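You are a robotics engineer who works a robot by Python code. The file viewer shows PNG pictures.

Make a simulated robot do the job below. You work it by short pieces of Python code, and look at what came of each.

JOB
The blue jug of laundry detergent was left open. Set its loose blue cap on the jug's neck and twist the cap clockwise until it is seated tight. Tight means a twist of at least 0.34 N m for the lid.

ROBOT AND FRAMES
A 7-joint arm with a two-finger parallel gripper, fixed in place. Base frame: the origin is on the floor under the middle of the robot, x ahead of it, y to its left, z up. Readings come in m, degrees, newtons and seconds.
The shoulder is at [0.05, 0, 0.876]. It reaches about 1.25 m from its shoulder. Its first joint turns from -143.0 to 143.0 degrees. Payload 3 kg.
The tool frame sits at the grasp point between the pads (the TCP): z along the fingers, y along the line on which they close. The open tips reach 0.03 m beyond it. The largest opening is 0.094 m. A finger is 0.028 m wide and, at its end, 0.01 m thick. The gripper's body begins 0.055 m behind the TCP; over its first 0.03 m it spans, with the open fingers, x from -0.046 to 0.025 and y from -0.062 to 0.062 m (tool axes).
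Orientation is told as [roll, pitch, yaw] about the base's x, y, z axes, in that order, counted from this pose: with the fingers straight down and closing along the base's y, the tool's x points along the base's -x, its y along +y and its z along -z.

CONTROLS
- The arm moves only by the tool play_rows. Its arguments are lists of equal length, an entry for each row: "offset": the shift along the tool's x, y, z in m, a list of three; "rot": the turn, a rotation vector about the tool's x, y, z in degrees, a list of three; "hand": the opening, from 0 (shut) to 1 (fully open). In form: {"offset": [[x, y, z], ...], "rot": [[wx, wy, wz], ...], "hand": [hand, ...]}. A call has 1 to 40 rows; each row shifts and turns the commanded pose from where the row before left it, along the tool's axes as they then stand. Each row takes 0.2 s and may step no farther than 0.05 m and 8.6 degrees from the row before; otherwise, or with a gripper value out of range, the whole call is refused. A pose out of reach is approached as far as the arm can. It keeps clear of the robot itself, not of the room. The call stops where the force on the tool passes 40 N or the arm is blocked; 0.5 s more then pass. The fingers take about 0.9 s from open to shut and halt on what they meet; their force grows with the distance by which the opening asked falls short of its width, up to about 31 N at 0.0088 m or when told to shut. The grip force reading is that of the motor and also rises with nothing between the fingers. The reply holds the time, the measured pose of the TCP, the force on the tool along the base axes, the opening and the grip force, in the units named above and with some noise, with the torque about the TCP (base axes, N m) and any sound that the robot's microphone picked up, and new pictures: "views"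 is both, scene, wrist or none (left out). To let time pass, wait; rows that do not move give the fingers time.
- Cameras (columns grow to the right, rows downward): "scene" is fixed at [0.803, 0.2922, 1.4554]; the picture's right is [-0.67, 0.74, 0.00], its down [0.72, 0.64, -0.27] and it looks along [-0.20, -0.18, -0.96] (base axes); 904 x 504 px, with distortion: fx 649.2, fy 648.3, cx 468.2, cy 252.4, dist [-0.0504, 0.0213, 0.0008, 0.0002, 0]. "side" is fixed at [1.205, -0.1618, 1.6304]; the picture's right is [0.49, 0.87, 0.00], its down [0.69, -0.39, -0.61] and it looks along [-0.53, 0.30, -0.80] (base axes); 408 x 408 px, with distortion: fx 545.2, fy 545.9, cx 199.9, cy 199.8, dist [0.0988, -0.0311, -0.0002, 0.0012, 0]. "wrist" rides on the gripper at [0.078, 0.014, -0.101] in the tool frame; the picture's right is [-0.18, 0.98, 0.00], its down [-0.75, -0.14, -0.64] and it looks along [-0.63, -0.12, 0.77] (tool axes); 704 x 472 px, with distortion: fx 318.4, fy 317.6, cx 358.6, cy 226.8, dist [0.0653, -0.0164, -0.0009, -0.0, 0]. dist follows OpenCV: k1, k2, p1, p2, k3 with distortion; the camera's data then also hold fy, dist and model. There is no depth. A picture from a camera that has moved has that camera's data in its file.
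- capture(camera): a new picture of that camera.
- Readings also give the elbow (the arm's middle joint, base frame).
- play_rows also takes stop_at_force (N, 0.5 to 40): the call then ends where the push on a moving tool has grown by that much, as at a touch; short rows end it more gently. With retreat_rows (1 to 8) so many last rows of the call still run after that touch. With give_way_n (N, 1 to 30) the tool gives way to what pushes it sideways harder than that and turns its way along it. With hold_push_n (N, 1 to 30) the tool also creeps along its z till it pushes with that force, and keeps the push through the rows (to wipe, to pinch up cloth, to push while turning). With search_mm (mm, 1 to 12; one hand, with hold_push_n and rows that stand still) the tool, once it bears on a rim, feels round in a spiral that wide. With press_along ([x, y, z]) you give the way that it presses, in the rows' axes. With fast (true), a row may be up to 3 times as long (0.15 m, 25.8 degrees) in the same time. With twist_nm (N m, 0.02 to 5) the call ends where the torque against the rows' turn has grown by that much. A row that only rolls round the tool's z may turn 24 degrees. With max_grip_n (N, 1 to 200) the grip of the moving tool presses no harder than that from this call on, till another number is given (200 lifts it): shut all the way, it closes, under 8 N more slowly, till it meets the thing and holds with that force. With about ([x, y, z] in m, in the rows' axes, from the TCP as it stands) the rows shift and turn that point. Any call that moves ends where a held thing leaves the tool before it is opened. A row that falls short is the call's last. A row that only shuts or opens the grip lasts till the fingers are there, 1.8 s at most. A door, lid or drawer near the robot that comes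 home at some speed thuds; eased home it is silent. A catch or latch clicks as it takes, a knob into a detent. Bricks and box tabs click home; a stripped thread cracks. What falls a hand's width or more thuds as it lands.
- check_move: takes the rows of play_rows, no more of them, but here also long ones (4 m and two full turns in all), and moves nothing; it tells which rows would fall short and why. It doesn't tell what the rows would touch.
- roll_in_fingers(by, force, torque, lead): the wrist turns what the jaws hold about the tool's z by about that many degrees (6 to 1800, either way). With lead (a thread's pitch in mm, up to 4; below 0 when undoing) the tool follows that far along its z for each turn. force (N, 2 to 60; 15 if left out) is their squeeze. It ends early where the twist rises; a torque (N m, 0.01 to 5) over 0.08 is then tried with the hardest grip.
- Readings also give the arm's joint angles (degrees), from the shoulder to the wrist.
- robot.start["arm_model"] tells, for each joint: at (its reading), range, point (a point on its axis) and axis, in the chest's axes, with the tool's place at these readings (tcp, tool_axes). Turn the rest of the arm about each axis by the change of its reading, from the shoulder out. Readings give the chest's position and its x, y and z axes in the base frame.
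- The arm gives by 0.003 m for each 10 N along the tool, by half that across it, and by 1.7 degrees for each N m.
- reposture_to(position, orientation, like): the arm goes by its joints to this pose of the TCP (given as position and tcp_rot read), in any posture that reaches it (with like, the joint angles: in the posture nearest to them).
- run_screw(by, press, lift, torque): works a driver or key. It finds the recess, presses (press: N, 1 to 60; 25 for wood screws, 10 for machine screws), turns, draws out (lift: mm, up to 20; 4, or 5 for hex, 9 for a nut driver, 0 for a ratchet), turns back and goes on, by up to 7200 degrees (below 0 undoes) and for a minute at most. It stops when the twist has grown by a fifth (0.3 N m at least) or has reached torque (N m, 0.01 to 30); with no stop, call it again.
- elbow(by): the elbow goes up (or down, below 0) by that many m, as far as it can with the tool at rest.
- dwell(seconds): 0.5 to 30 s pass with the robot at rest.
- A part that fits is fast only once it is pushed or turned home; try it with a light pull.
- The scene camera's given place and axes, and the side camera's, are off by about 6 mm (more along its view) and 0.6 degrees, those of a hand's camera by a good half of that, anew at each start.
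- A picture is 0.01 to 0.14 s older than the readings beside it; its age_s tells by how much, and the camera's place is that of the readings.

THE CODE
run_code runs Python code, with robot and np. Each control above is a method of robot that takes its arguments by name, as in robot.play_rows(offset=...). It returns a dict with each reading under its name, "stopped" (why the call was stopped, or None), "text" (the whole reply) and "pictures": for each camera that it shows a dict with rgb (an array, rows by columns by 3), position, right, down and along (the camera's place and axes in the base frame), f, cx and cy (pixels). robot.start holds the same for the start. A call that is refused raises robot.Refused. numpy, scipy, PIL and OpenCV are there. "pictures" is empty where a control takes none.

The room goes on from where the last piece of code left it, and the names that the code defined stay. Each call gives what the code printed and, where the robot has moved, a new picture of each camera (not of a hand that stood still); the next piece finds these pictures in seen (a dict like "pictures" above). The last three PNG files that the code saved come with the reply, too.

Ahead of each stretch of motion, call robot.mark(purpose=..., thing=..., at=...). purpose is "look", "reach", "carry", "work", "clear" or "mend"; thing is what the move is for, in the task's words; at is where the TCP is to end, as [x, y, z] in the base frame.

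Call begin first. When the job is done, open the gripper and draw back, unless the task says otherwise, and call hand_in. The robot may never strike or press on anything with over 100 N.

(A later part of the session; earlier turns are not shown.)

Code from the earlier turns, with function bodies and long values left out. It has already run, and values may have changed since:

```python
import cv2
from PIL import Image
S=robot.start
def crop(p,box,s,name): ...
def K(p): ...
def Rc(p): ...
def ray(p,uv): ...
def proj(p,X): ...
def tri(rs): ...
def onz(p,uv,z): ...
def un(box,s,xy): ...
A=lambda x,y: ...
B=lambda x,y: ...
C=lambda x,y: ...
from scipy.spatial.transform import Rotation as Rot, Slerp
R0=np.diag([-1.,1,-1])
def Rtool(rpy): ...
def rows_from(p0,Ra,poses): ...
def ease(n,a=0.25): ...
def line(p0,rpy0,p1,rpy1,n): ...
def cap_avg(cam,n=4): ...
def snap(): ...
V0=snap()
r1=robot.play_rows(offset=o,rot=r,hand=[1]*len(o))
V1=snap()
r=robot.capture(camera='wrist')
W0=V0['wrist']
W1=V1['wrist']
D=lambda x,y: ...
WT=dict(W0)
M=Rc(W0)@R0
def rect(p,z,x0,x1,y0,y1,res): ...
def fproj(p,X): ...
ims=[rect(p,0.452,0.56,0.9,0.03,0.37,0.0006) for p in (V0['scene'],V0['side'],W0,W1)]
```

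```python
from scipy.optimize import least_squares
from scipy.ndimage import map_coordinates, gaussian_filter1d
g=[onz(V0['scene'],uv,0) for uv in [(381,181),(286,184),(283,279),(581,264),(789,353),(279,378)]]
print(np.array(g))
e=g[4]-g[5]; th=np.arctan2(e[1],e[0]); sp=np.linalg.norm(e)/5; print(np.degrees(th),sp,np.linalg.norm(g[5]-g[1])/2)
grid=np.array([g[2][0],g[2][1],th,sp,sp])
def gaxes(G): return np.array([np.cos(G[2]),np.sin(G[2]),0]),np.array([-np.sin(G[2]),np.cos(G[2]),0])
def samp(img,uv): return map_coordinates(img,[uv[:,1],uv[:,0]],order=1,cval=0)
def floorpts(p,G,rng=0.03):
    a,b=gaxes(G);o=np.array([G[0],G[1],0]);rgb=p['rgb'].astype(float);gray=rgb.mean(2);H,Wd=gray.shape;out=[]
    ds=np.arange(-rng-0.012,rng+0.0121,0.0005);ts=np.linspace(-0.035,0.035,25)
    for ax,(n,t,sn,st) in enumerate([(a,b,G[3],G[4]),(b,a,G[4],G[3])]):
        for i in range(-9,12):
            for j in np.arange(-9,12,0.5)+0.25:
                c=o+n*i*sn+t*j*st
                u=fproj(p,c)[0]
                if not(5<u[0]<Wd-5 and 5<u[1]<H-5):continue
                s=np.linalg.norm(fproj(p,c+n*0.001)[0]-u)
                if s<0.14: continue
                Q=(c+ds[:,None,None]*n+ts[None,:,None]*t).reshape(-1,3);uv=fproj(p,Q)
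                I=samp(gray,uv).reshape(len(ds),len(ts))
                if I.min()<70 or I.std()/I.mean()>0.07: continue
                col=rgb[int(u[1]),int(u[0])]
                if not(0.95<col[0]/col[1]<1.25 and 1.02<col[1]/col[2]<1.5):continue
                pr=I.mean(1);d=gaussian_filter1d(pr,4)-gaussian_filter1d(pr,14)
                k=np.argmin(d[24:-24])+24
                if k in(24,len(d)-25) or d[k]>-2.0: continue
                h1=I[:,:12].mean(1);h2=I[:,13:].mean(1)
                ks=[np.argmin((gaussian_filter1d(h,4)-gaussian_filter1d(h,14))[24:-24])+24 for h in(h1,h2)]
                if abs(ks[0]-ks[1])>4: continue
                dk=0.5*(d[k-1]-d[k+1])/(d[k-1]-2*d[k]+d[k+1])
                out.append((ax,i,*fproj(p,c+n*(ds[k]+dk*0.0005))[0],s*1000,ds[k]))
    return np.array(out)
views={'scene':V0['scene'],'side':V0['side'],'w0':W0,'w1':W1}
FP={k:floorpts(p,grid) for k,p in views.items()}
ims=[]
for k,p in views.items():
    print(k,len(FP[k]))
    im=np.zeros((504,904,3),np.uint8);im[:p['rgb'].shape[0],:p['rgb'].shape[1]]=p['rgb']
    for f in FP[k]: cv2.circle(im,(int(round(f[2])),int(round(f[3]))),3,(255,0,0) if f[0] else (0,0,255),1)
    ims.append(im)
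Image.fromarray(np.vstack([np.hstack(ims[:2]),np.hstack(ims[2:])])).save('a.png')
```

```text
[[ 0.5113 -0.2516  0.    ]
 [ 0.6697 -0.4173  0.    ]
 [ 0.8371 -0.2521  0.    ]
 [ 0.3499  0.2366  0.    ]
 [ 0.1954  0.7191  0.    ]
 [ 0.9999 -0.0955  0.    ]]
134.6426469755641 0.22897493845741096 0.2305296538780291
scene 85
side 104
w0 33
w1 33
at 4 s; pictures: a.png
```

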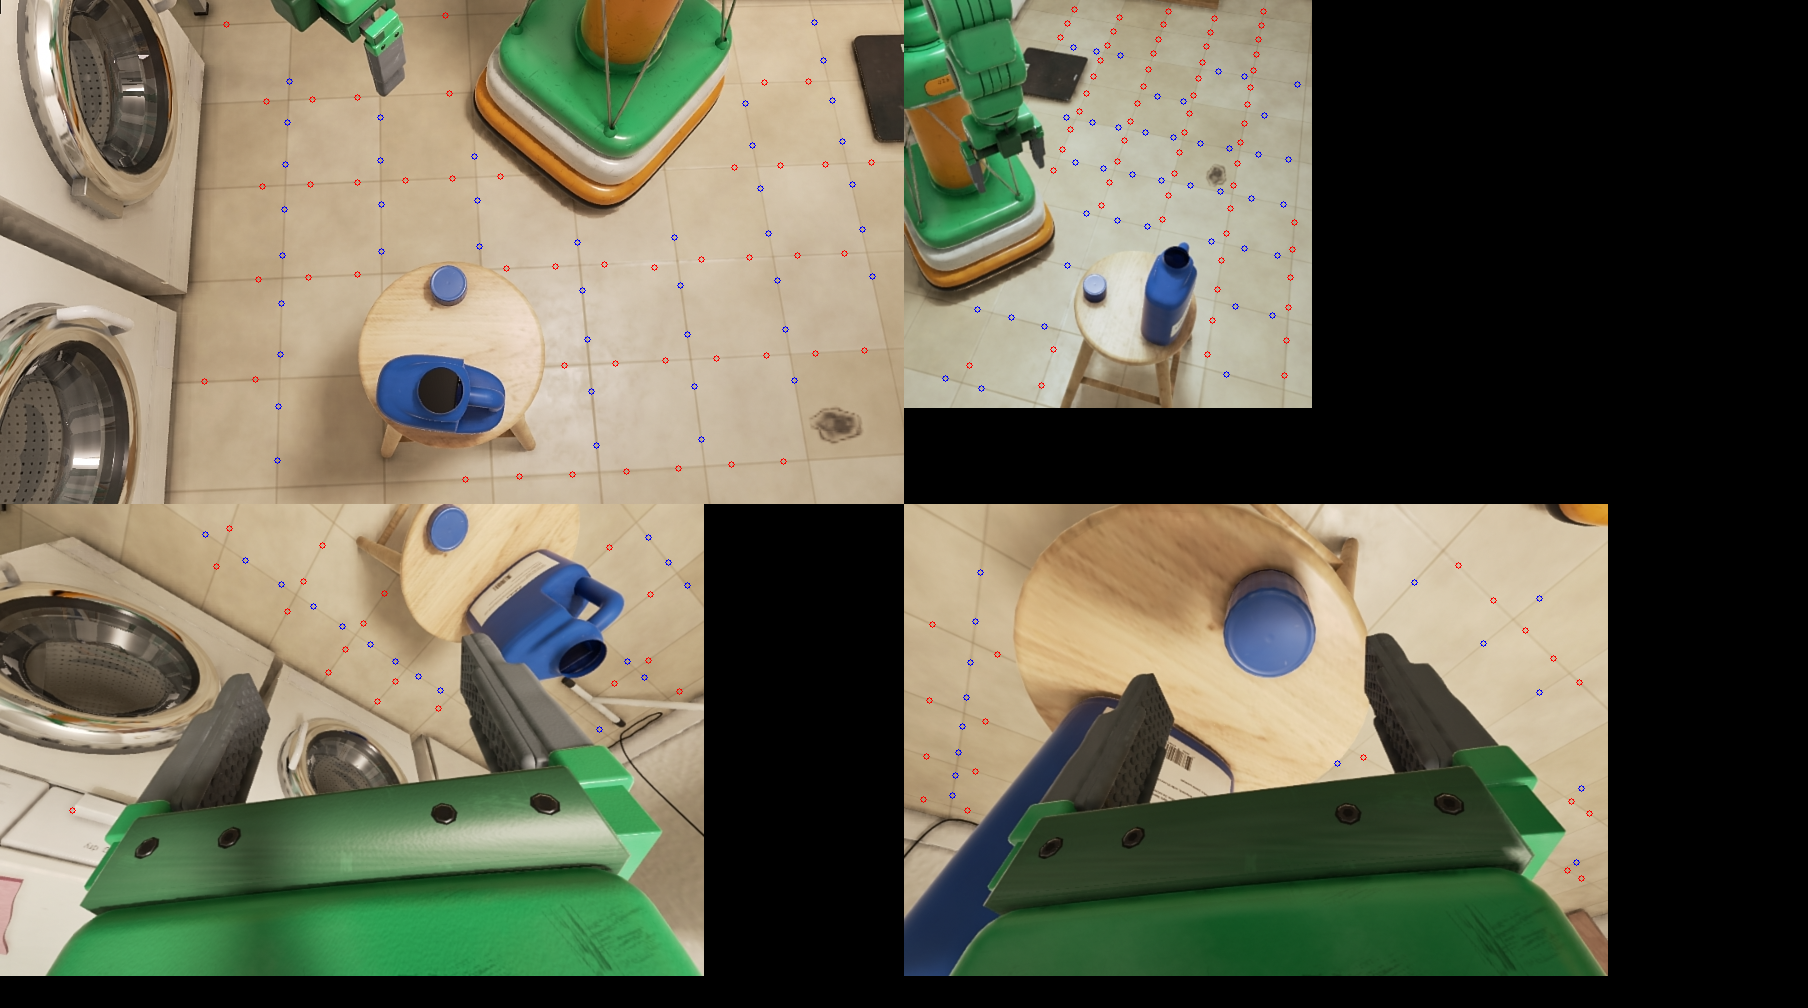

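```python
def adj(p,d):
    # d: shift (camera axes, m) and rotation vector (camera axes, rad)
    q=dict(p);R=Rc(p);U,_,Vt=np.linalg.svd(R);R=U@Vt
    q['position']=np.array(p['position'])+R.T@d[:3]
    q['right'],q['down'],q['along']=Rot.from_rotvec(d[3:6]).as_matrix().T@R
    return q
def onzs(p,uv,z):
    n=cv2.undistortPoints(np.array(uv,float).reshape(-1,1,2),K(p),np.array(p['dist']))[:,0]
    d=np.c_[n,np.ones(len(n))]@Rc(p);o=p['position'];return o+d*((z-o[2])/d[:,2])[:,None]
PTS={'cap':{'scene':A(491,189),'side':B(216,414),'w0':C(246,124),'w1':D(527,588)},
     'knot':{'scene':A(408,321),'side':B(282,568),'w0':C(227,257),'w1':D(119,512)},
     's1':{'w0':C(309,88),'w1':D(643,764)},'s2':{'w0':C(232,67),'w1':D(718,504),'scene':A(521,139)},
     'neck':{'scene':A(453,727),'side':B(789,227),'w0':C(914,773)}}
FING=[((0.014,-1),(248.9,168.75)),((-0.014,-1),(270.1,214.6)),((0.014,1),(461.75,131.9)),((-0.014,1),(460.25,187.6))]
CIRC={}
def BA(verbose=True,fs=1.0):
    names=[];x0=[]
    def add(n,v): names.append((n,len(x0),len(v)));x0.extend(v)
    add('grid',grid);add('mount',np.zeros(6));add('fing',[0.047,0.03])
    for k in views: add(k,np.zeros(6))
    for n,ob in PTS.items(): add('p_'+n,tri([ray(views[k],uv) for k,uv in ob.items()])[0])
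    for n,c in CIRC.items(): add('c_'+n,c['init'])
    def unp(x): return {n:x[i:i+l] for n,i,l in names}
    def cams(v): return {k:(adj(adj(p,v[k]),v['mount']) if k[0]=='w' else adj(p,v[k])) for k,p in views.items()}
    def res(x,det=False):
        v=unp(x);cs=cams(v);G=v['grid'];a,b=gaxes(G);o=np.array([G[0],G[1],0]);out={}
        out['pm']=v['mount']/np.array([.002,.002,.003,.004,.004,.004])
        for k in views:
            out['p'+k]=v[k]/(np.array([.0007]*3+[.0012]*3) if k[0]=='w' else np.array([.005,.005,.009,.008,.008,.008]))
            if k in FP:
                f=FP[k];X=onzs(cs[k],f[:,2:4],0)-o
                out['f'+k]=np.where(f[:,0]==0,X@a-f[:,1]*G[3],X@b-f[:,1]*G[4])*f[:,4]/0.6
        for n,ob in PTS.items():
            out['pt'+n]=np.concatenate([(fproj(cs[k],v['p_'+n])[0]-uv)/0.4 for k,uv in ob.items()])
        for n,c in CIRC.items():
            cx,cy,cz,r=v['c_'+n]
            for k,uv in c['obs'].items():
                X=onzs(cs[k],uv,cz);dd=np.hypot(X[:,0]-cx,X[:,1]-cy)-r
                out['c'+n+k]=dd*cs[k]['f']/np.linalg.norm(X-cs[k]['position'],axis=1)/0.4*np.sqrt(6/len(uv))
        wt=adj(WT,v['mount'])
        out['fing']=np.concatenate([(fproj(wt,[x_,s*v['fing'][0],v['fing'][1]])[0]-uv)/fs for (x_,s),uv in FING])
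        out['pf']=(v['fing']-[0.047,0.03])/0.001
        return out if det else np.concatenate(list(out.values()))
    s=least_squares(res,np.array(x0),loss='soft_l1',x_scale=0.001)
    v=unp(s.x);sd=unp(np.sqrt(np.diag(np.linalg.pinv(s.jac.T@s.jac))))
    if verbose:
        for n in v: print(n,v[n],'+-',sd[n])
        print({k:round(float(np.sqrt(np.mean(r**2))),2) for k,r in res(s.x,True).items()})
    return v,cams(v)
v,cs=BA()
grid=v['grid'];FP={k:floorpts(cs[k],grid,0.01) for k in views}
v,cs=BA()
```

```text
grid [ 0.8257 -0.2475  2.356   0.2296  0.2298] +- [0.0015 0.0013 0.003  0.0004 0.0004]
mount [ 0.0009  0.0001  0.0006  0.0026  0.0024 -0.0002] +- [0.0004 0.0006 0.0013 0.0013 0.0021 0.0023]
fing [0.0478 0.0298] +- [0.0005 0.0009]
scene [ 0.007   0.0015  0.0006  0.0048  0.004  -0.0082] +- [0.0015 0.0018 0.0028 0.0012 0.0012 0.0029]
side [-0.0008 -0.0018 -0.0002  0.0014  0.0024  0.0047] +- [0.0025 0.002  0.0033 0.001  0.002  0.0026]
w0 [-0.0003 -0.0002  0.0002  0.0001 -0.0009  0.0006] +- [0.0007 0.0007 0.0007 0.001  0.0012 0.0011]
w1 [-0.0001  0.0005 -0.0001  0.      0.0007 -0.0005] +- [0.0006 0.0007 0.0006 0.001  0.0012 0.0011]
p_cap [0.6502 0.1287 0.4876] +- [0.0008 0.0009 0.0018]
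p_knot [0.693  0.1307 0.4466] +- [0.0008 0.0009 0.0017]
p_s1 [0.6427 0.1461 0.4903] +- [0.0008 0.0012 0.0025]
p_s2 [0.6331 0.1243 0.4882] +- [0.0007 0.0009 0.0019]
p_neck [0.7814 0.2453 0.7001] +- [0.0011 0.0012 0.0015]
{'pm': 0.42, 'pscene': 0.79, 'fscene': 1.0, 'pside': 0.32, 'fside': 0.3, 'pw0': 0.43, 'fw0': 1.16, 'pw1': 0.42, 'fw1': 0.29, 'ptcap': 0.93, 'ptknot': 0.46, 'pts1': 0.32, 'pts2': 0.56, 'ptneck': 0.43, 'fing': 0.54, 'pf': 0.57}
grid [ 0.8256 -0.2471  2.3559  0.2297  0.2298] +- [0.0015 0.0013 0.003  0.0004 0.0004]
mount [ 0.0009  0.0001  0.0006  0.0025  0.0027 -0.0002] +- [0.0004 0.0007 0.0013 0.0012 0.0021 0.0023]
fing [0.0478 0.0297] +- [0.0005 0.0009]
scene [ 0.0068  0.0013 -0.0001  0.0045  0.0044 -0.008 ] +- [0.0014 0.0017 0.0026 0.0011 0.0012 0.0029]
side [-0.0013 -0.0015 -0.0002  0.0017  0.0029  0.0045] +- [0.0025 0.0019 0.0031 0.001  0.002  0.0026]
w0 [-0.0003 -0.0002  0.0002  0.0003 -0.0006  0.0005] +- [0.0007 0.0007 0.0007 0.001  0.001  0.001 ]
w1 [-0.0001  0.0006 -0.0002 -0.0002  0.0005 -0.0004] +- [0.0006 0.0007 0.0006 0.001  0.001  0.001 ]
p_cap [0.6502 0.1289 0.4878] +- [0.0007 0.0009 0.0017]
p_knot [0.6931 0.1309 0.4467] +- [0.0008 0.0009 0.0017]
p_s1 [0.6427 0.1462 0.4906] +- [0.0007 0.0012 0.0024]
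p_s2 [0.6331 0.1244 0.4884] +- [0.0007 0.0009 0.0019]
p_neck [0.7814 0.2454 0.7001] +- [0.001  0.0011 0.0015]
{'pm': 0.43, 'pscene': 0.77, 'fscene': 0.38, 'pside': 0.33, 'fside': 0.3, 'pw0': 0.39, 'fw0': 0.24, 'pw1': 0.45, 'fw1': 0.31, 'ptcap': 0.91, 'ptknot': 0.47, 'pts1': 0.31, 'pts2': 0.62, 'ptneck': 0.45, 'fing': 0.54, 'pf': 0.56}
at 4 s; pictures: none, as the robot has not moved
```

```python
def edge(p,c,angs,chan,sign,rng=0.003):
    rgb=p['rgb'].astype(float);img=rgb@np.array(chan,float);out=[]
    rs=np.arange(c[3]-rng,c[3]+rng,0.00005)
    for a in np.radians(angs):
        Q=np.c_[c[0]+rs*np.cos(a),c[1]+rs*np.sin(a),np.full(len(rs),c[2])];uv=fproj(p,Q)
        pp=np.linalg.norm(uv[-1]-uv[0])/len(rs)
        pr=map_coordinates(img,[uv[:,1],uv[:,0]],order=1,mode='nearest')
        d=gaussian_filter1d(pr,0.6/pp,order=1,mode='nearest')
        k=np.argmax(d*sign if sign else abs(d));out.append(uv[k])
    return np.array(out)
def circ(c,n=120):
    a=np.linspace(0,2*np.pi,n);return np.c_[c[0]+c[3]*np.cos(a),c[1]+c[3]*np.sin(a),np.full(n,c[2])]
def show(p,cent,half,size,pts=(),curves=()):
    x0,y0=int(cent[0]-half),int(cent[1]-half);s=size/(2*half)
    im=np.array(Image.fromarray(p['rgb']).crop((x0,y0,x0+2*half,y0+2*half)).resize((size,size),Image.BICUBIC))
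    f=lambda uv:((np.array(uv)-[x0,y0]+.5)*s-.5)
    for cv in curves:
        for q in f(fproj(p,cv)): cv2.circle(im,tuple(int(round(t)) for t in q),1,(0,255,0),-1)
    for pt in pts:
        for q in f(pt): cv2.circle(im,tuple(int(round(t)) for t in q),2,(255,0,0),-1)
    return im
ct=[0.6502,0.1289,0.487,0.0285];cb=[0.6502,0.1289,0.4467,0.0285];nk=[0.7814,0.2454,0.7001,0.026]
BL=(-1,0,1);GR=(.33,.33,.33)
CIRC={'top':{'init':ct,'obs':{'w1':edge(cs['w1'],ct,np.arange(-5,175,6),(1,1,0),1),'w0':edge(cs['w0'],ct,np.arange(-30,130,10),(1,1,0),1),'scene':edge(cs['scene'],ct,np.arange(150,310,10),(1,1,0),1)}},
      'bot':{'init':cb,'obs':{'w1':edge(cs['w1'],cb,np.arange(200,330,6),(1,1,0),1),'side':edge(cs['side'],cb,np.arange(-100,50,10),(1,1,0),1),'scene':edge(cs['scene'],cb,np.arange(0,110,10),(1,1,0),1)}},
      'neck':{'init':nk,'obs':{'scene':edge(cs['scene'],nk,np.arange(0,360,10),(0,0.5,1),1),'side':edge(cs['side'],nk,np.arange(0,360,12),(0,0.5,1),1),'w0':edge(cs['w0'],nk,np.arange(140,310,10),(0,0.5,1),1)}}}
v,cs=BA()
ims=[show(cs[k],fproj(cs[k],[.65,.129,.47])[0],h,450,[CIRC[n]['obs'][k] for n in('top','bot') if k in CIRC[n]['obs']],[circ(v['c_top']),circ(v['c_bot'])]) for k,h in(('w1',65),('w0',32),('scene',28))]
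ims2=[show(cs[k],fproj(cs[k],nk[:3])[0],h,450,[CIRC['neck']['obs'][k]],[circ(v['c_neck'])]) for k,h in(('scene',34),('side',22),('w0',40))]
Image.fromarray(np.vstack([np.hstack(ims),np.hstack(ims2)])).save('a.png')
```

```text
grid [ 0.8257 -0.2473  2.3562  0.2298  0.2299] +- [0.0015 0.0013 0.003  0.0004 0.0004]
mount [ 0.0008  0.0001  0.0004  0.0023  0.003  -0.0005] +- [0.0004 0.0006 0.0013 0.0012 0.0021 0.0023]
fing [0.0478 0.0298] +- [0.0005 0.0009]
scene [ 0.0066  0.0009 -0.0004  0.0044  0.0045 -0.0083] +- [0.0013 0.0015 0.0025 0.001  0.0012 0.0029]
side [-0.0014 -0.0019 -0.0006  0.0016  0.0028  0.0043] +- [0.0023 0.0016 0.0031 0.0008 0.0019 0.0025]
w0 [-0.0003 -0.0003  0.0002  0.0002 -0.0007  0.0004] +- [0.0007 0.0007 0.0007 0.001  0.0011 0.001 ]
w1 [-0.0002  0.0006 -0.0002 -0.0001  0.0006 -0.0004] +- [0.0007 0.0007 0.0006 0.001  0.0011 0.001 ]
p_cap [0.6503 0.1287 0.488 ] +- [0.0008 0.0008 0.0016]
p_knot [0.6931 0.1307 0.447 ] +- [0.0008 0.0009 0.0016]
p_s1 [0.6428 0.1464 0.4898] +- [0.0008 0.0012 0.0022]
p_s2 [0.6331 0.1243 0.4885] +- [0.0007 0.0008 0.0017]
p_neck [0.7812 0.2454 0.7003] +- [0.001  0.0011 0.0015]
c_top [0.6503 0.1286 0.4867 0.0282] +- [0.0007 0.0008 0.0017 0.0003]
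c_bot [0.6505 0.1285 0.4509 0.0292] +- [0.0007 0.0008 0.0018 0.0003]
c_neck [0.7812 0.2447 0.7013 0.0256] +- [0.0009 0.001  0.0013 0.0002]
{'pm': 0.43, 'pscene': 0.76, 'fscene': 0.38, 'pside': 0.34, 'fside': 0.3, 'pw0': 0.41, 'fw0': 0.24, 'pw1': 0.45, 'fw1': 0.32, 'ptcap': 1.11, 'ptknot': 0.46, 'pts1': 0.16, 'pts2': 0.47, 'ptneck': 0.67, 'ctopw1': 0.19, 'ctopw0': 0.17, 'ctopscene': 0.33, 'cbotw1': 0.76, 'cbotside': 0.18, 'cbotscene': 0.16, 'cneckscene': 0.38, 'cneckside': 0.17, 'cneckw0': 0.18, 'fing': 0.53, 'pf': 0.61}
at 4 s; pictures: a.png
```

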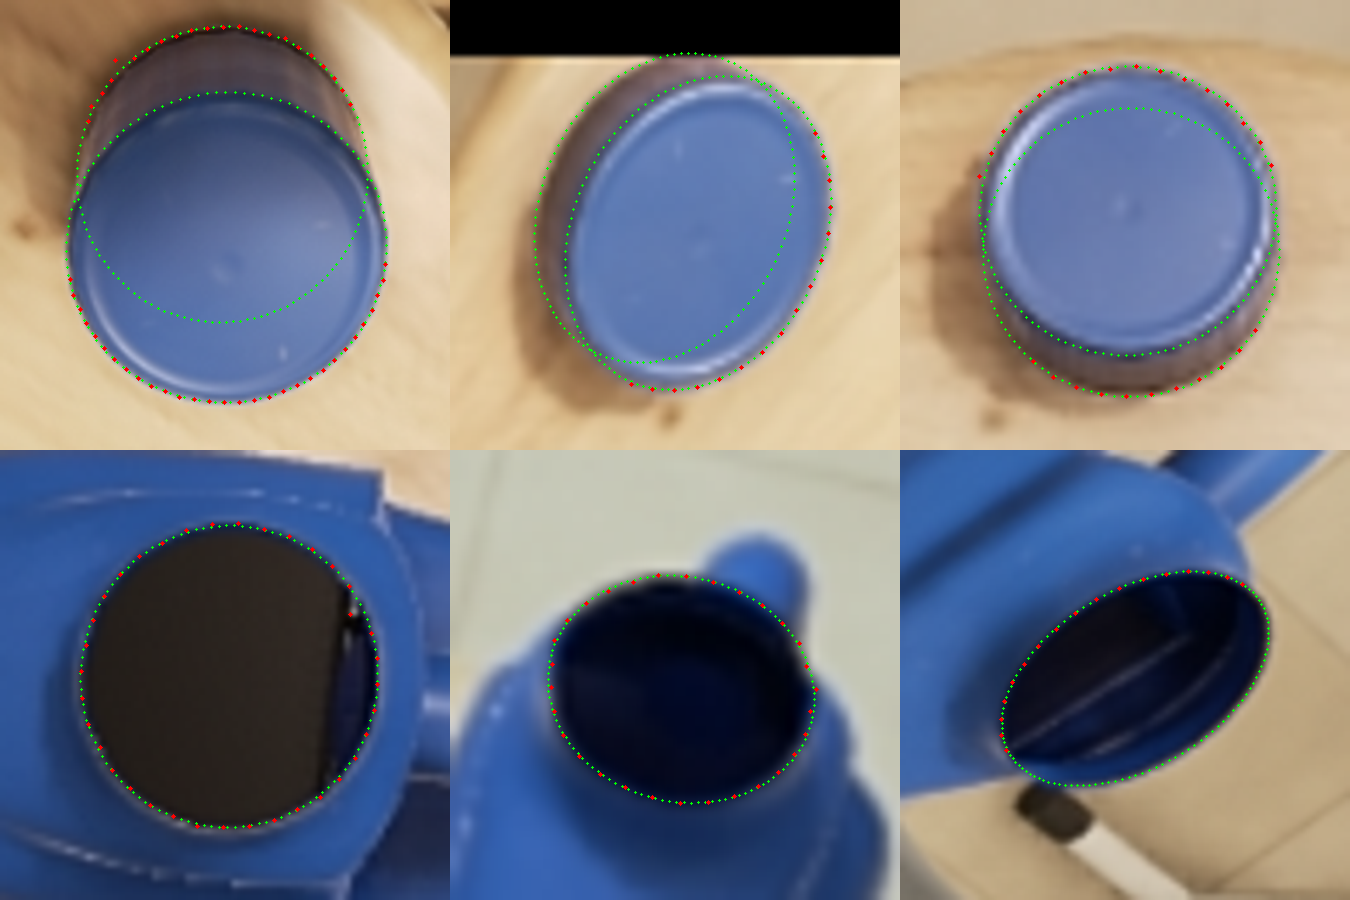

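```python
def orth(R):
    U,_,Vt=np.linalg.svd(R);return U@Vt
def tcp_cam(p):
    Rt=orth(Rc(p).T@M); return p['position']-Rt@WT['position'],Rt
def rpy(R): return Rot.from_matrix(R@R0.T).as_euler('xyz',degrees=True)
pc,Rt=tcp_cam(adj(W1,v['w1'])); print(pc,rpy(Rt))
tgt=np.array([0.6503,0.1286,0.486])
robot.mark(purpose='reach',thing='blue cap',at=tgt.tolist())
ss=ease(7)
poses=[(np.r_[pc[:2]+(tgt-pc)[:2]*min(1,s*1.8),pc[2]+(tgt[2]-pc[2])*s],Rtool([0,0,90])) for s in ss]
o,r=rows_from(pc,Rtool([0,0,90]),poses)
r2=robot.play_rows(offset=o,rot=r,hand=[1]*len(o)); print(r2['text'])
V2=snap();W2=V2['wrist'];print(tcp_cam(W2)[0],rpy(tcp_cam(W2)[1]))
c2=adj(W2,v['mount'])
Image.fromarray(show(c2,fproj(c2,[.65,.129,.475])[0],110,880,[],[circ(v['c_top']),circ(v['c_bot'])])).save('a.png')
```

```text
[0.6545 0.1251 0.5742] [-0.0175 -0.1354 89.6713]
time_s: 5.4
position: [0.6515, 0.1278, 0.4869]
tcp_rot: [0.1, -0.1, 90.2]
force: [0.7, -1.1, -0.5]
wrist_torque: [-0.01, 0.0, -0.02]
width: 0.0938
grasp_force: 0.1
joint angles: [-28.0, 27.6, 14.1, 19.3, -9.8, 6.5, -80.9]
elbow: [0.5714, 0.1131, 0.986]
joints allow a turn about the tool's z of: [270.0, -90.0]
chest position: [-0.0003, 0.0005, 0.9613]
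chest axes: [[1.0, 0.0004, -0.0001], [-0.0004, 1.0, -0.0001], [0.0001, 0.0001, 1.0]]
[0.6507 0.1284 0.485 ] [ 0.1146 -0.1596 90.1768]
at 5 s; pictures: scene, wrist, side, a.png
```

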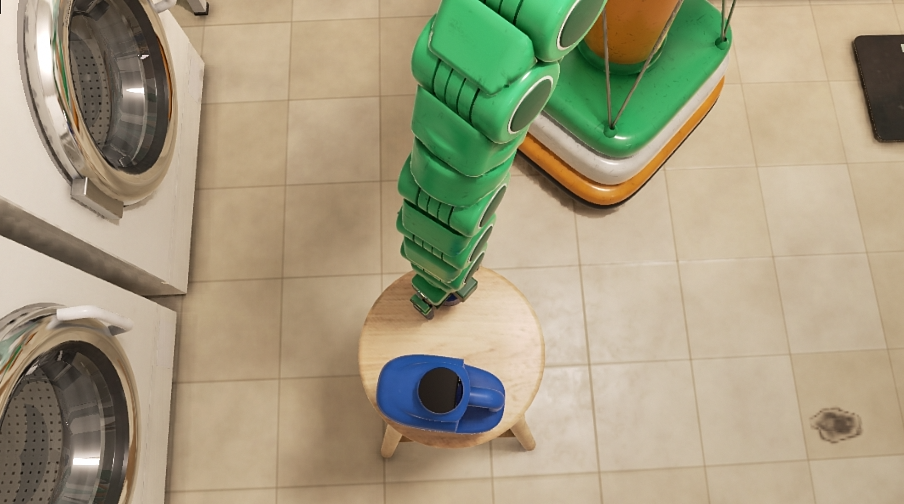

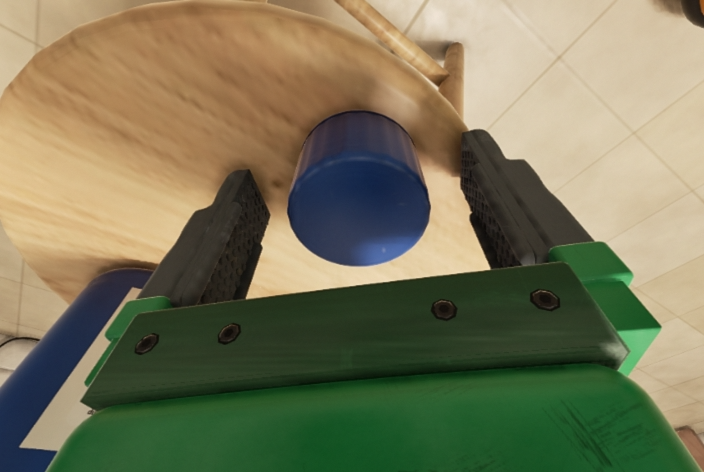

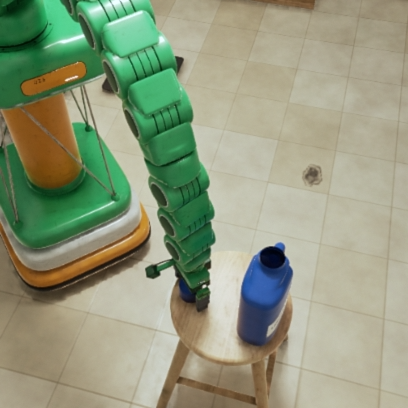

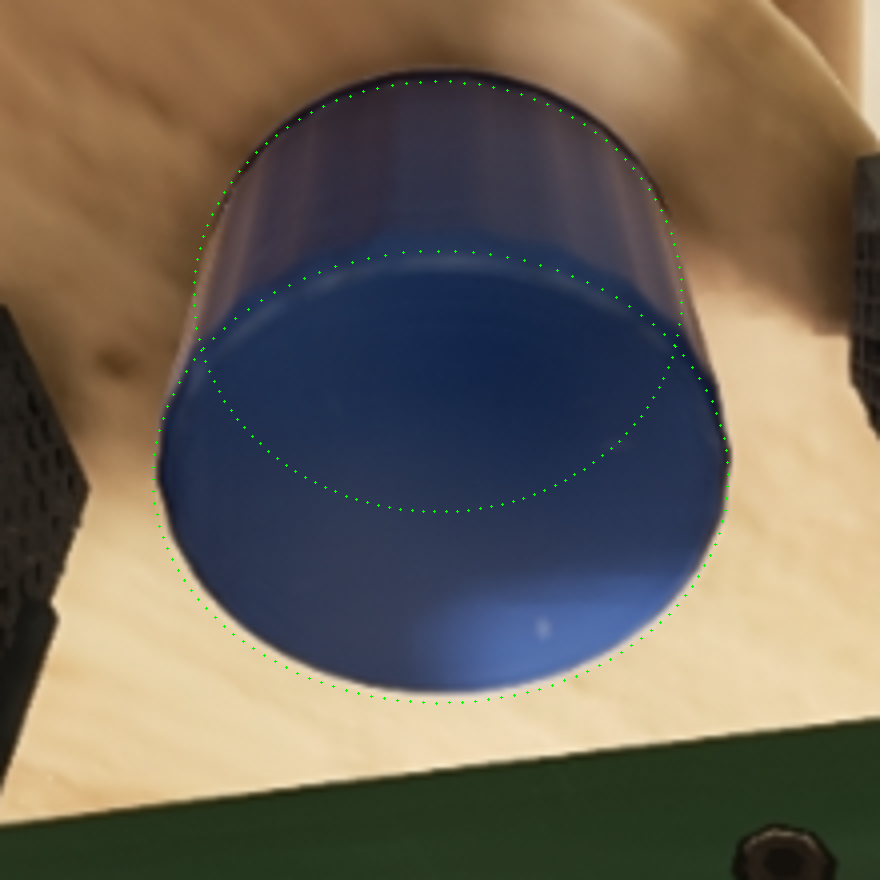

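```python
views['w2']=W2;FP['w2']=floorpts(c2,grid,0.012)
cen=fproj(c2,[.65,.129,.475])[0];E=lambda x,y: un((int(cen[0]-110),int(cen[1]-110)),4,(x,y))
PTS['s1']['w2']=E(543,627);PTS['knot']['w2']=E(116,364)
CIRC['top']['obs']['w2']=edge(c2,v['c_top'],np.arange(0,165,6),(1,1,0),1)
CIRC['bot']['obs']['w2']=edge(c2,v['c_bot'],np.arange(205,315,6),(1,1,0),1)
v,cs=BA()
pc,Rt=tcp_cam(adj(W2,v['w2']));print(pc,rpy(Rt),Rt.T@(v['c_top'][:3]-pc),Rt.T@(v['c_bot'][:3]-pc))
```

```text
grid [ 0.8256 -0.2478  2.3565  0.2298  0.23  ] +- [0.0014 0.0013 0.003  0.0004 0.0004]
mount [ 0.0009  0.0003 -0.0001  0.0023  0.0025 -0.0007] +- [0.0004 0.0006 0.0012 0.001  0.002  0.0023]
fing [0.048  0.0296] +- [0.0005 0.001 ]
scene [ 0.0069  0.0012 -0.0004  0.0049  0.0042 -0.0086] +- [0.0013 0.0013 0.0025 0.0009 0.0011 0.0029]
side [-0.001  -0.002  -0.0012  0.0016  0.0022  0.0042] +- [0.0023 0.0015 0.0031 0.0008 0.0019 0.0025]
w0 [-0.0006 -0.0006  0.0003  0.0001 -0.0004  0.0004] +- [0.0008 0.0008 0.0007 0.0009 0.0009 0.0009]
w1 [-0.0002  0.0002 -0.0001  0.      0.0012 -0.0004] +- [0.0005 0.0006 0.0005 0.0009 0.001  0.0009]
w2 [-0.0001  0.0008 -0.0002 -0.     -0.0009  0.    ] +- [0.0005 0.0006 0.0006 0.0009 0.001  0.0009]
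p_cap [0.6501 0.1285 0.4877] +- [0.0006 0.0008 0.0015]
p_knot [0.693  0.1305 0.4467] +- [0.0007 0.0008 0.0013]
p_s1 [0.6427 0.147  0.4879] +- [0.0006 0.0009 0.0014]
p_s2 [0.6329 0.1241 0.4881] +- [0.0006 0.0008 0.0016]
p_neck [0.7811 0.2454 0.7002] +- [0.0009 0.001  0.0015]
c_top [0.6502 0.1283 0.4872 0.028 ] +- [0.0006 0.0007 0.0012 0.0002]
c_bot [0.6502 0.1283 0.4502 0.0292] +- [0.0006 0.0007 0.0014 0.0002]
c_neck [0.7811 0.2447 0.7012 0.0256] +- [0.0008 0.0009 0.0013 0.0002]
{'pm': 0.41, 'pscene': 0.79, 'fscene': 0.38, 'pside': 0.32, 'fside': 0.31, 'pw0': 0.52, 'fw0': 0.24, 'pw1': 0.47, 'fw1': 0.31, 'pw2': 0.58, 'fw2': 0.32, 'ptcap': 1.14, 'ptknot': 0.47, 'pts1': 0.42, 'pts2': 0.43, 'ptneck': 0.68, 'ctopw1': 0.23, 'ctopw0': 0.19, 'ctopscene': 0.37, 'ctopw2': 0.21, 'cbotw1': 0.81, 'cbotside': 0.17, 'cbotscene': 0.19, 'cbotw2': 0.19, 'cneckscene': 0.38, 'cneckside': 0.17, 'cneckw0': 0.17, 'fing': 0.52, 'pf': 0.73}
[0.6509 0.1289 0.4857] [ 0.0764 -0.1547 90.1424] [ 0.0005  0.0008 -0.0015] [0.0007 0.0007 0.0355]
at 5 s; pictures: none, as the robot has not moved
```

```python
r3=robot.play_rows(offset=[[0,0,0]],rot=[[0,0,0]],hand=[0],max_grip_n=30); print(r3['text'])
V3=snap();W3=V3['wrist'];print(tcp_cam(W3)[0],rpy(tcp_cam(W3)[1]))
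c3=adj(adj(W3,v['w2']),v['mount'])
Image.fromarray(show(c3,cen,110,880,[],[circ(v['c_top']),circ(v['c_bot'])])).save('a.png')
```

```text
time_s: 6.6
position: [0.6532, 0.1266, 0.4871]
tcp_rot: [0.2, -0.1, 90.2]
force: [-0.5, 0.7, 0.3]
mean force: [-0.09, -0.1, 0.36]
wrist_torque: [0.02, -0.02, 0.01]
width: 0.0576
grasp_force: 30.9
joint angles: [-28.0, 27.6, 14.1, 19.3, -9.6, 6.6, -81.1]
elbow: [0.5727, 0.1143, 0.9852]
joints allow a turn about the tool's z of: [270.0, -90.0]
chest position: [-0.0003, 0.0005, 0.9613]
chest axes: [[1.0, 0.0004, -0.0001], [-0.0004, 1.0, -0.0001], [0.0001, 0.0001, 1.0]]
[0.6523 0.1283 0.4848] [ 0.0904 -0.2219 90.097 ]
at 7 s; pictures: scene, wrist, side, a.png
```

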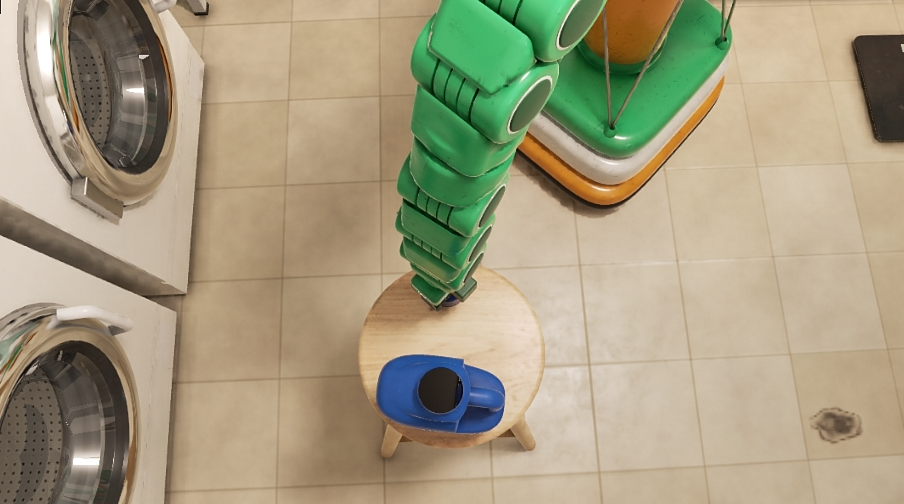

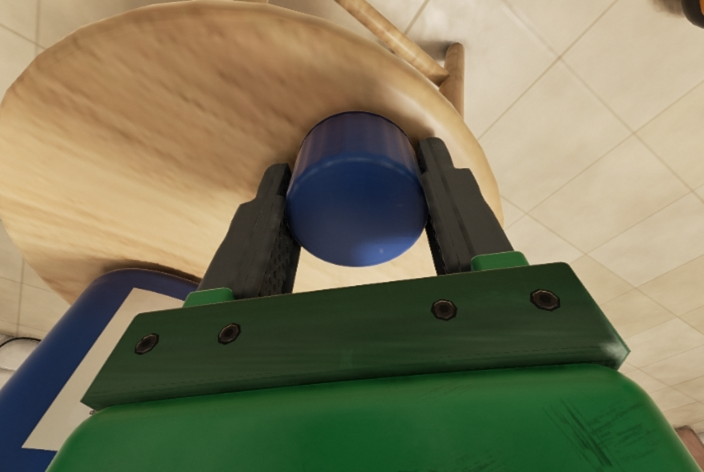

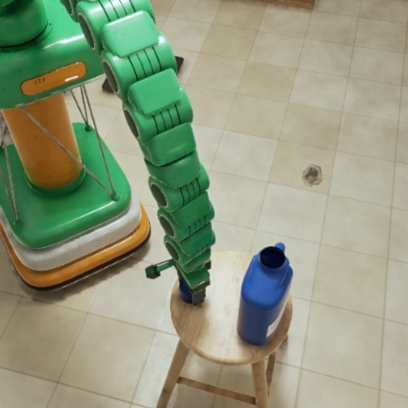

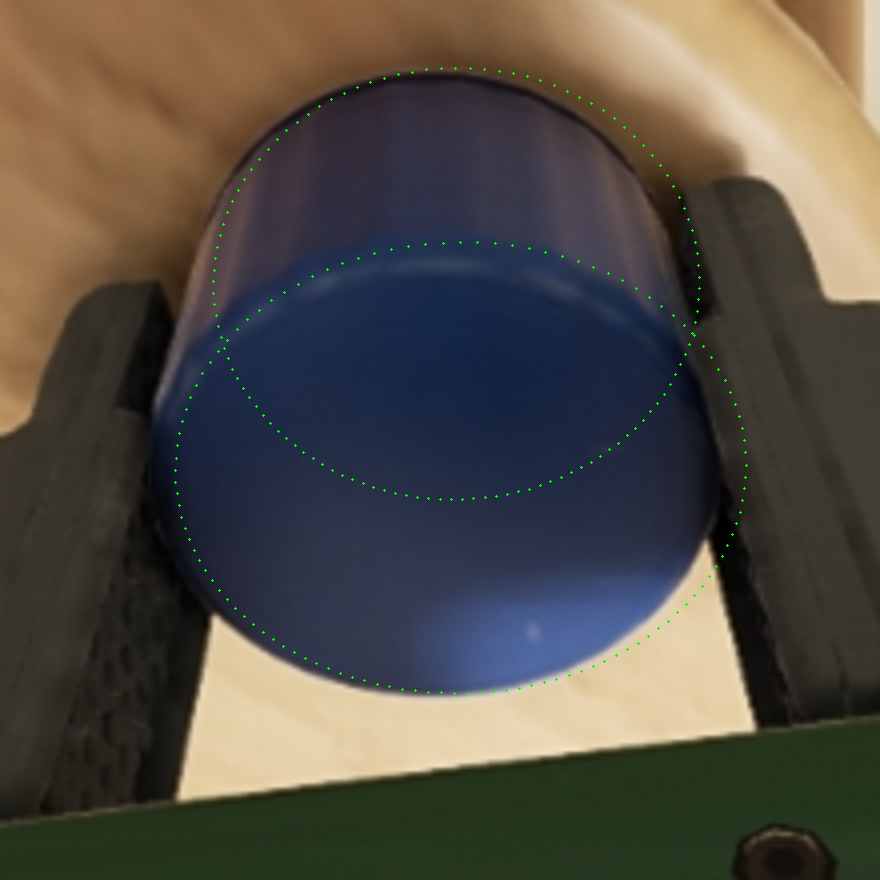

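```python
def bez(Pn,ss):
    Pn=np.array(Pn,float);t=np.linspace(0,1,400)[:,None]
    Q=(1-t)**3*Pn[0]+3*(1-t)**2*t*Pn[1]+3*(1-t)*t*t*Pn[2]+t**3*Pn[3]
    L=np.r_[0,np.cumsum(np.linalg.norm(np.diff(Q,axis=0),axis=1))];L/=L[-1]
    return np.array([[np.interp(s,L,Q[:,i]) for i in range(3)] for s in ss])
start=np.array([0.6505,0.1287,0.4857]);end=np.array([0.7811,0.2447,0.783])
ss=ease(17)
Q=bez([start,[*start[:2],0.76],[start[0]+0.008,start[1]+0.007,0.81],end],ss)
o,r=rows_from(start,Rtool([0,0,90]),[(q,Rtool([0,0,90+88*s])) for q,s in zip(Q,ss)])
c=robot.check_move(offset=o,rot=r,hand=[0]*len(o));print(c['text'])
if 'every row' in c['text']:
    robot.mark(purpose='carry',thing='blue cap',at=end.tolist())
    r4=robot.play_rows(offset=o,rot=r,hand=[0]*len(o)); print(r4['text'])
    V4=snap();W4=V4['wrist'];print(tcp_cam(W4)[0],rpy(tcp_cam(W4)[1]))
    c4=adj(W4,v['mount'])
    Image.fromarray(show(c4,cen,110,880,[],[circ(v['c_neck'])])).save('a.png')
```

```text
every row is in reach
time_s: 10.4
position: [0.7809, 0.2435, 0.7854]
tcp_rot: [-0.2, -0.2, 177.7]
force: [-0.2, 0.5, 0.4]
wrist_torque: [-0.01, 0.02, 0.0]
width: 0.0572
grasp_force: 30.3
joint angles: [-39.3, 22.4, 15.7, 10.9, -12.5, 22.2, -162.9]
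elbow: [0.5625, 0.1815, 1.1741]
joints allow a turn about the tool's z of: [340.0, -10.0]
chest position: [-0.0003, 0.0006, 0.9613]
chest axes: [[1.0, 0.0004, -0.0001], [-0.0004, 1.0, -0.0001], [0.0001, 0.0001, 1.0]]
[0.7806 0.2435 0.7843] [ -0.1209  -0.0935 177.6756]
at 10 s; pictures: scene, wrist, side, a.png
```

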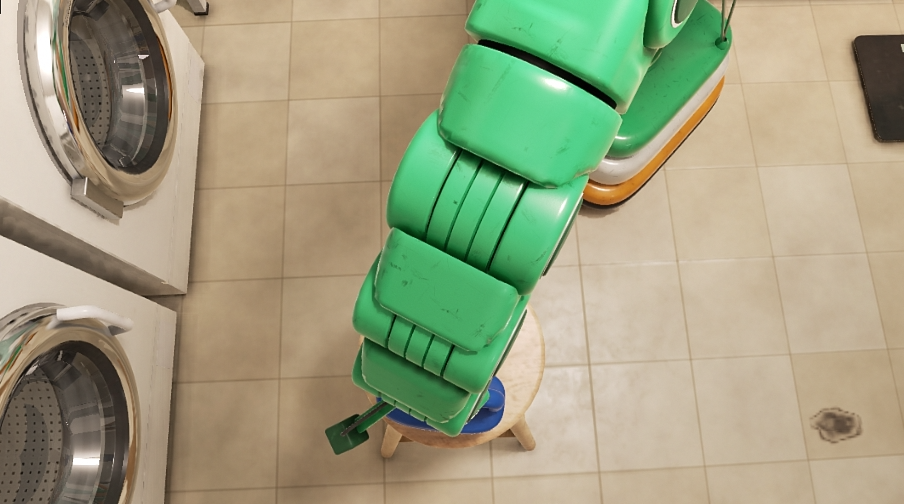

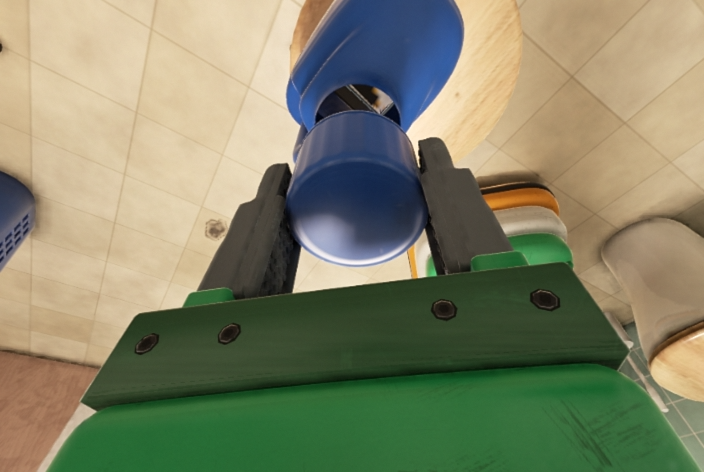

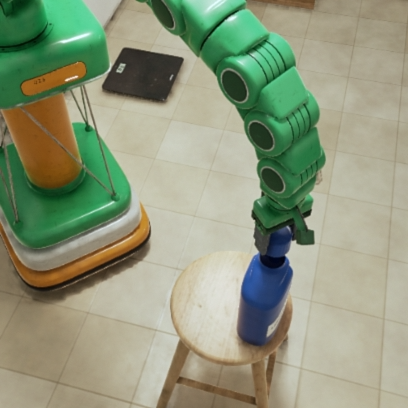

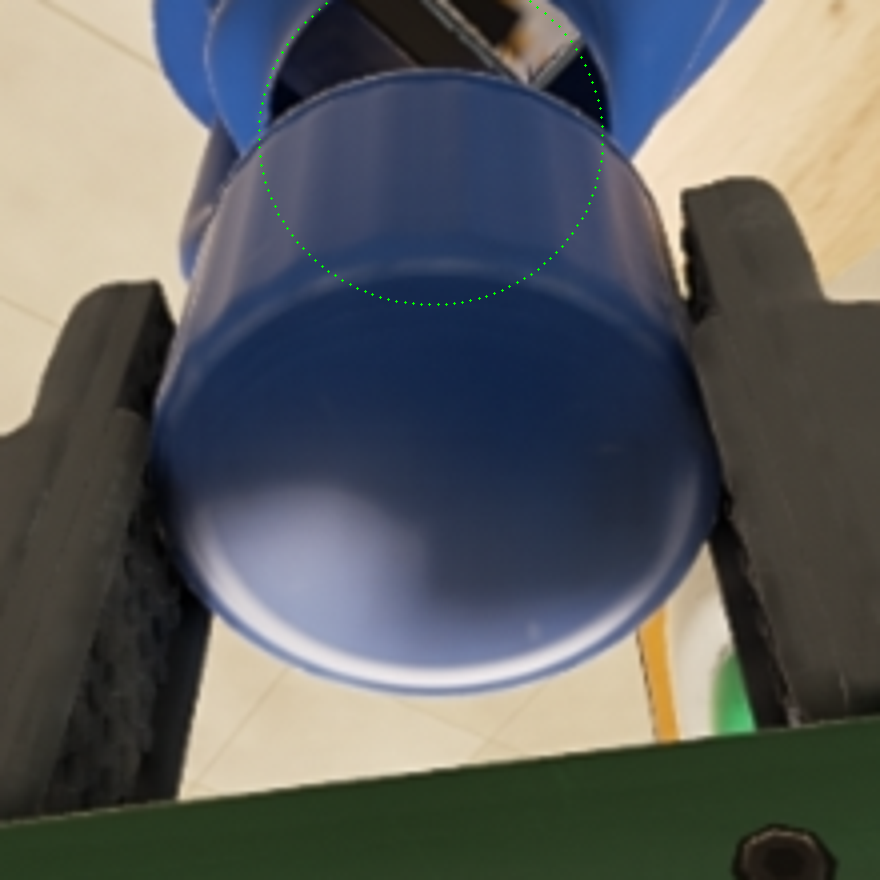

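```python
views['w4']=W4;FP['w4']=floorpts(c4,grid,0.012);print(len(FP['w4']))
CIRC['neck']['obs']['w4']=edge(c4,v['c_neck'],np.arange(-85,66,5),(-1,0,1),1)
v,cs=BA()
pc4,Rt4=tcp_cam(adj(W4,v['w4']));print(pc4,rpy(Rt4),'neck in tool',Rt4.T@(v['c_neck'][:3]-pc4))
# cap in the hand: compare with view 2 (known there)
pc2,Rt2=tcp_cam(adj(W2,v['w2']))
q=dict(cs['w2']);q['rgb']=W4['rgb']
ep=edge(q,v['c_top']+[0.001,0,0,0],np.arange(25,135,4),(1,1,-1),1,0.0015)
ep2=edge(cs['w2'],v['c_top'],np.arange(25,135,4),(1,1,-1),1,0.0015)
def fitc(uv,p,c):
    X=onzs(p,uv,c[2]);return least_squares(lambda x:np.hypot(X[:,0]-x[0],X[:,1]-x[1])-c[3],c[:2],loss='soft_l1',f_scale=0.0002,x_scale=0.001).x
for e_ in(ep2,ep):
    cc=fitc(e_,q,v['c_top']);print('cap in tool',Rt2.T@(np.r_[cc,v['c_top'][2]]-pc2))
print('scratch shift',Rt2.T@(onz(q,E(533,631),0.488)-onz(q,E(543,627),0.488)))
Image.fromarray(show(cs['w4'],(358,115),60,900,[CIRC['neck']['obs']['w4']],[circ(v['c_neck'])])).save('a.png')
Image.fromarray(show(V4['side'],(274,245),45,900)).save('b.png')
```

```text
84
grid [ 0.825  -0.2477  2.3551  0.2296  0.2297] +- [0.0013 0.0011 0.0027 0.0004 0.0004]
mount [0.0009 0.0003 0.0002 0.0023 0.0024 0.0001] +- [0.0004 0.0007 0.0012 0.0008 0.0019 0.0021]
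fing [0.0478 0.0295] +- [0.0004 0.001 ]
scene [ 0.0057  0.0008  0.0008  0.0045  0.0051 -0.0073] +- [0.001  0.001  0.0024 0.0008 0.001  0.0026]
side [-0.0023 -0.0018  0.0002  0.0015  0.0033  0.0052] +- [0.0019 0.0014 0.0029 0.0007 0.0017 0.0023]
w0 [-0.0006 -0.0006  0.0005  0.0005 -0.0009  0.0006] +- [0.0007 0.0008 0.0007 0.0009 0.0009 0.0009]
w1 [-0.0002  0.      0.      0.0002  0.0007 -0.0001] +- [0.0004 0.0005 0.0005 0.0008 0.0009 0.0008]
w2 [-0.0001  0.0008 -0.0003  0.     -0.0015  0.0001] +- [0.0004 0.0006 0.0006 0.0009 0.0009 0.0009]
w4 [-0.0002  0.0004 -0.0001 -0.0008  0.0008 -0.0005] +- [0.0006 0.0006 0.0006 0.001  0.0009 0.0008]
p_cap [0.6502 0.1282 0.4881] +- [0.0005 0.0007 0.0015]
p_knot [0.693  0.1302 0.447 ] +- [0.0005 0.0006 0.0013]
p_s1 [0.6429 0.1468 0.488 ] +- [0.0005 0.0008 0.0013]
p_s2 [0.6331 0.1239 0.4884] +- [0.0005 0.0007 0.0016]
p_neck [0.7812 0.2447 0.7003] +- [0.0007 0.0008 0.0015]
c_top [0.6503 0.1281 0.4874 0.0279] +- [0.0005 0.0006 0.0012 0.0002]
c_bot [0.6504 0.1281 0.4505 0.0291] +- [0.0005 0.0006 0.0013 0.0002]
c_neck [0.7813 0.2439 0.7017 0.0258] +- [0.0006 0.0006 0.0013 0.0002]
{'pm': 0.39, 'pscene': 0.69, 'fscene': 0.38, 'pside': 0.4, 'fside': 0.3, 'pw0': 0.7, 'fw0': 0.26, 'pw1': 0.28, 'fw1': 0.31, 'pw2': 0.72, 'fw2': 0.33, 'pw4': 0.5, 'fw4': 0.33, 'ptcap': 1.15, 'ptknot': 0.44, 'pts1': 0.42, 'pts2': 0.42, 'ptneck': 0.71, 'ctopw1': 0.22, 'ctopw0': 0.21, 'ctopscene': 0.38, 'ctopw2': 0.24, 'cbotw1': 0.81, 'cbotside': 0.17, 'cbotscene': 0.21, 'cbotw2': 0.19, 'cneckscene': 0.43, 'cneckside': 0.22, 'cneckw0': 0.11, 'cneckw4': 1.42, 'fing': 0.58, 'pf': 0.67}
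[0.7803 0.2436 0.7847] [ -0.1125  -0.14   177.7292] neck in tool [ 0.0012 -0.0001  0.083 ]
cap in tool [ 0.0006  0.0007 -0.0017]
cap in tool [ 0.0004 -0.0003 -0.0017]
scratch shift [-0.0004 -0.0011 -0.    ]
at 10 s; pictures: a.png, b.png
```

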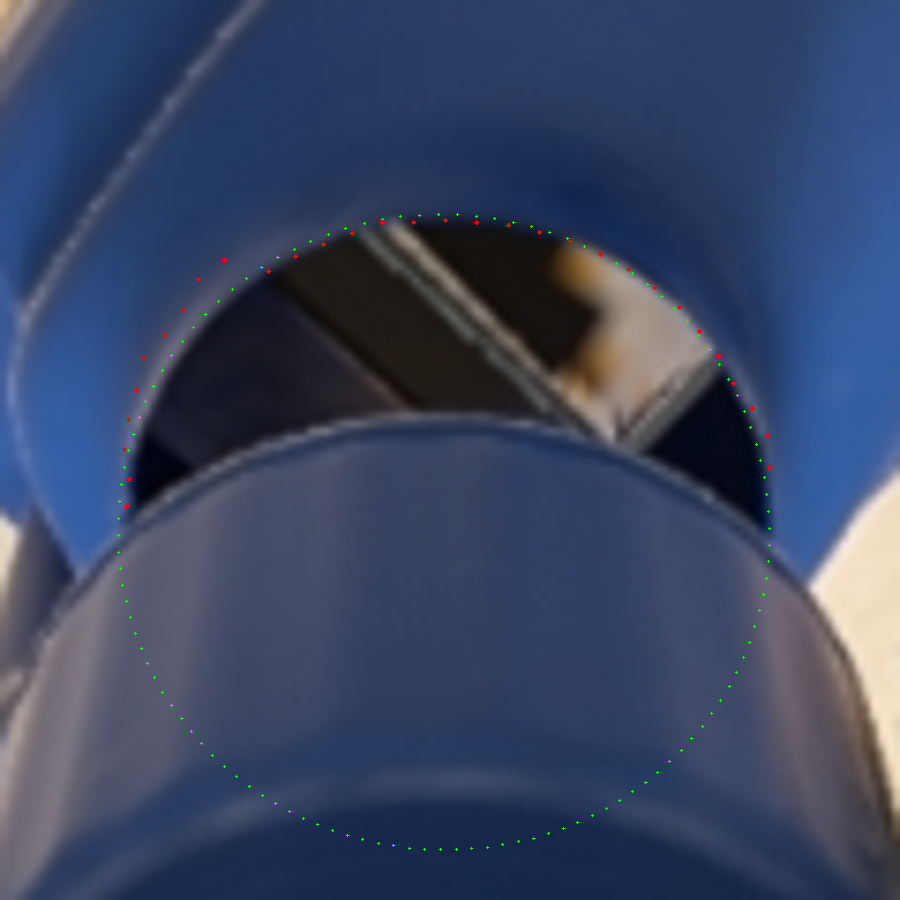

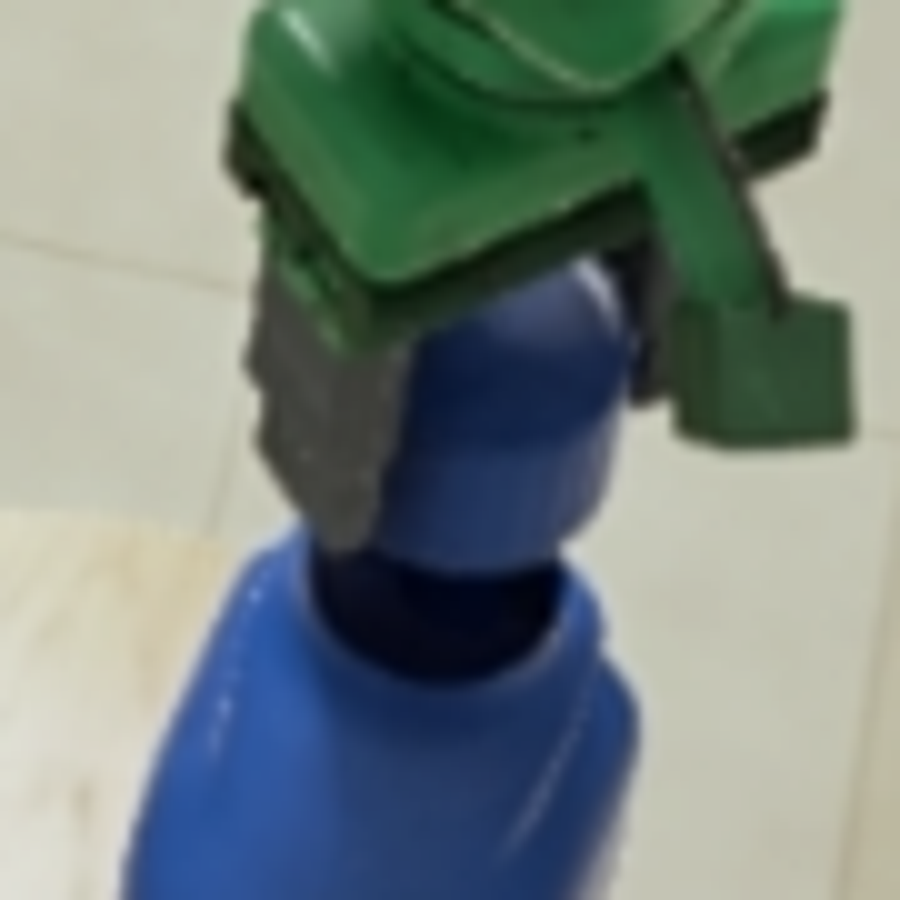

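```python
CIRC['neck']['obs']['w4']=edge(cs['w4'],v['c_neck'],np.r_[np.arange(-85,-68,5),np.arange(-30,-5,5),np.arange(20,66,5)],(0,0.5,1),1,0.002)
v,cs=BA(False)
pc4,Rt4=tcp_cam(adj(W4,v['w4']));nt=Rt4.T@(v['c_neck'][:3]-pc4);print(v['c_neck'],nt)
dxy=nt[:2]-[0.0004,-0.0003];print(dxy)
assert np.linalg.norm(dxy)<0.0025
dz=[0.005]*8+[0.003]+[0.002]*11
off=[[dxy[0]/4*(i<4),dxy[1]/4*(i<4),z] for i,z in enumerate(dz)]
robot.mark(purpose='carry',thing='blue cap onto the neck of the jug',at=[0.7813,0.244,0.728])
r5=robot.play_rows(offset=off,rot=[[0,0,0]]*len(off),hand=[0]*len(off),stop_at_force=4);print(r5['text'])
V5=snap();W5=V5['wrist'];print(tcp_cam(W5)[0],rpy(tcp_cam(W5)[1]))
Image.fromarray(show(adj(W5,v['mount']),(358,160),120,960,[],[circ(v['c_neck'])])).save('a.png')
Image.fromarray(show(V5['side'],(274,255),45,900)).save('b.png')
```

```text
[0.7812 0.2437 0.7013 0.0256] [0.001  0.0002 0.0834]
[0.0006 0.0005]
time_s: 11.8
position: [0.7816, 0.244, 0.7684]
tcp_rot: [-0.2, -0.2, 177.7]
force: [-0.8, 0.1, 0.5]
wrist_torque: [0.01, 0.04, -0.01]
width: 0.0572
grasp_force: 30.8
joint angles: [-39.0, 23.0, 15.5, 10.9, -11.6, 21.8, -163.1]
elbow: [0.5667, 0.1877, 1.1635]
joints allow a turn about the tool's z of: [340.0, -10.0]
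chest position: [-0.0003, 0.0006, 0.9613]
chest axes: [[1.0, 0.0004, -0.0001], [-0.0004, 1.0, -0.0001], [0.0001, 0.0001, 1.0]]
stopped in row 5: the force on the tool changed by as much as was asked; the commanded pose now lies on the row's line, as far along as the tool got
[0.7814 0.2444 0.7675] [ -0.2154  -0.2029 177.6225]
at 12 s; pictures: scene, wrist, side, a.png, b.png
```

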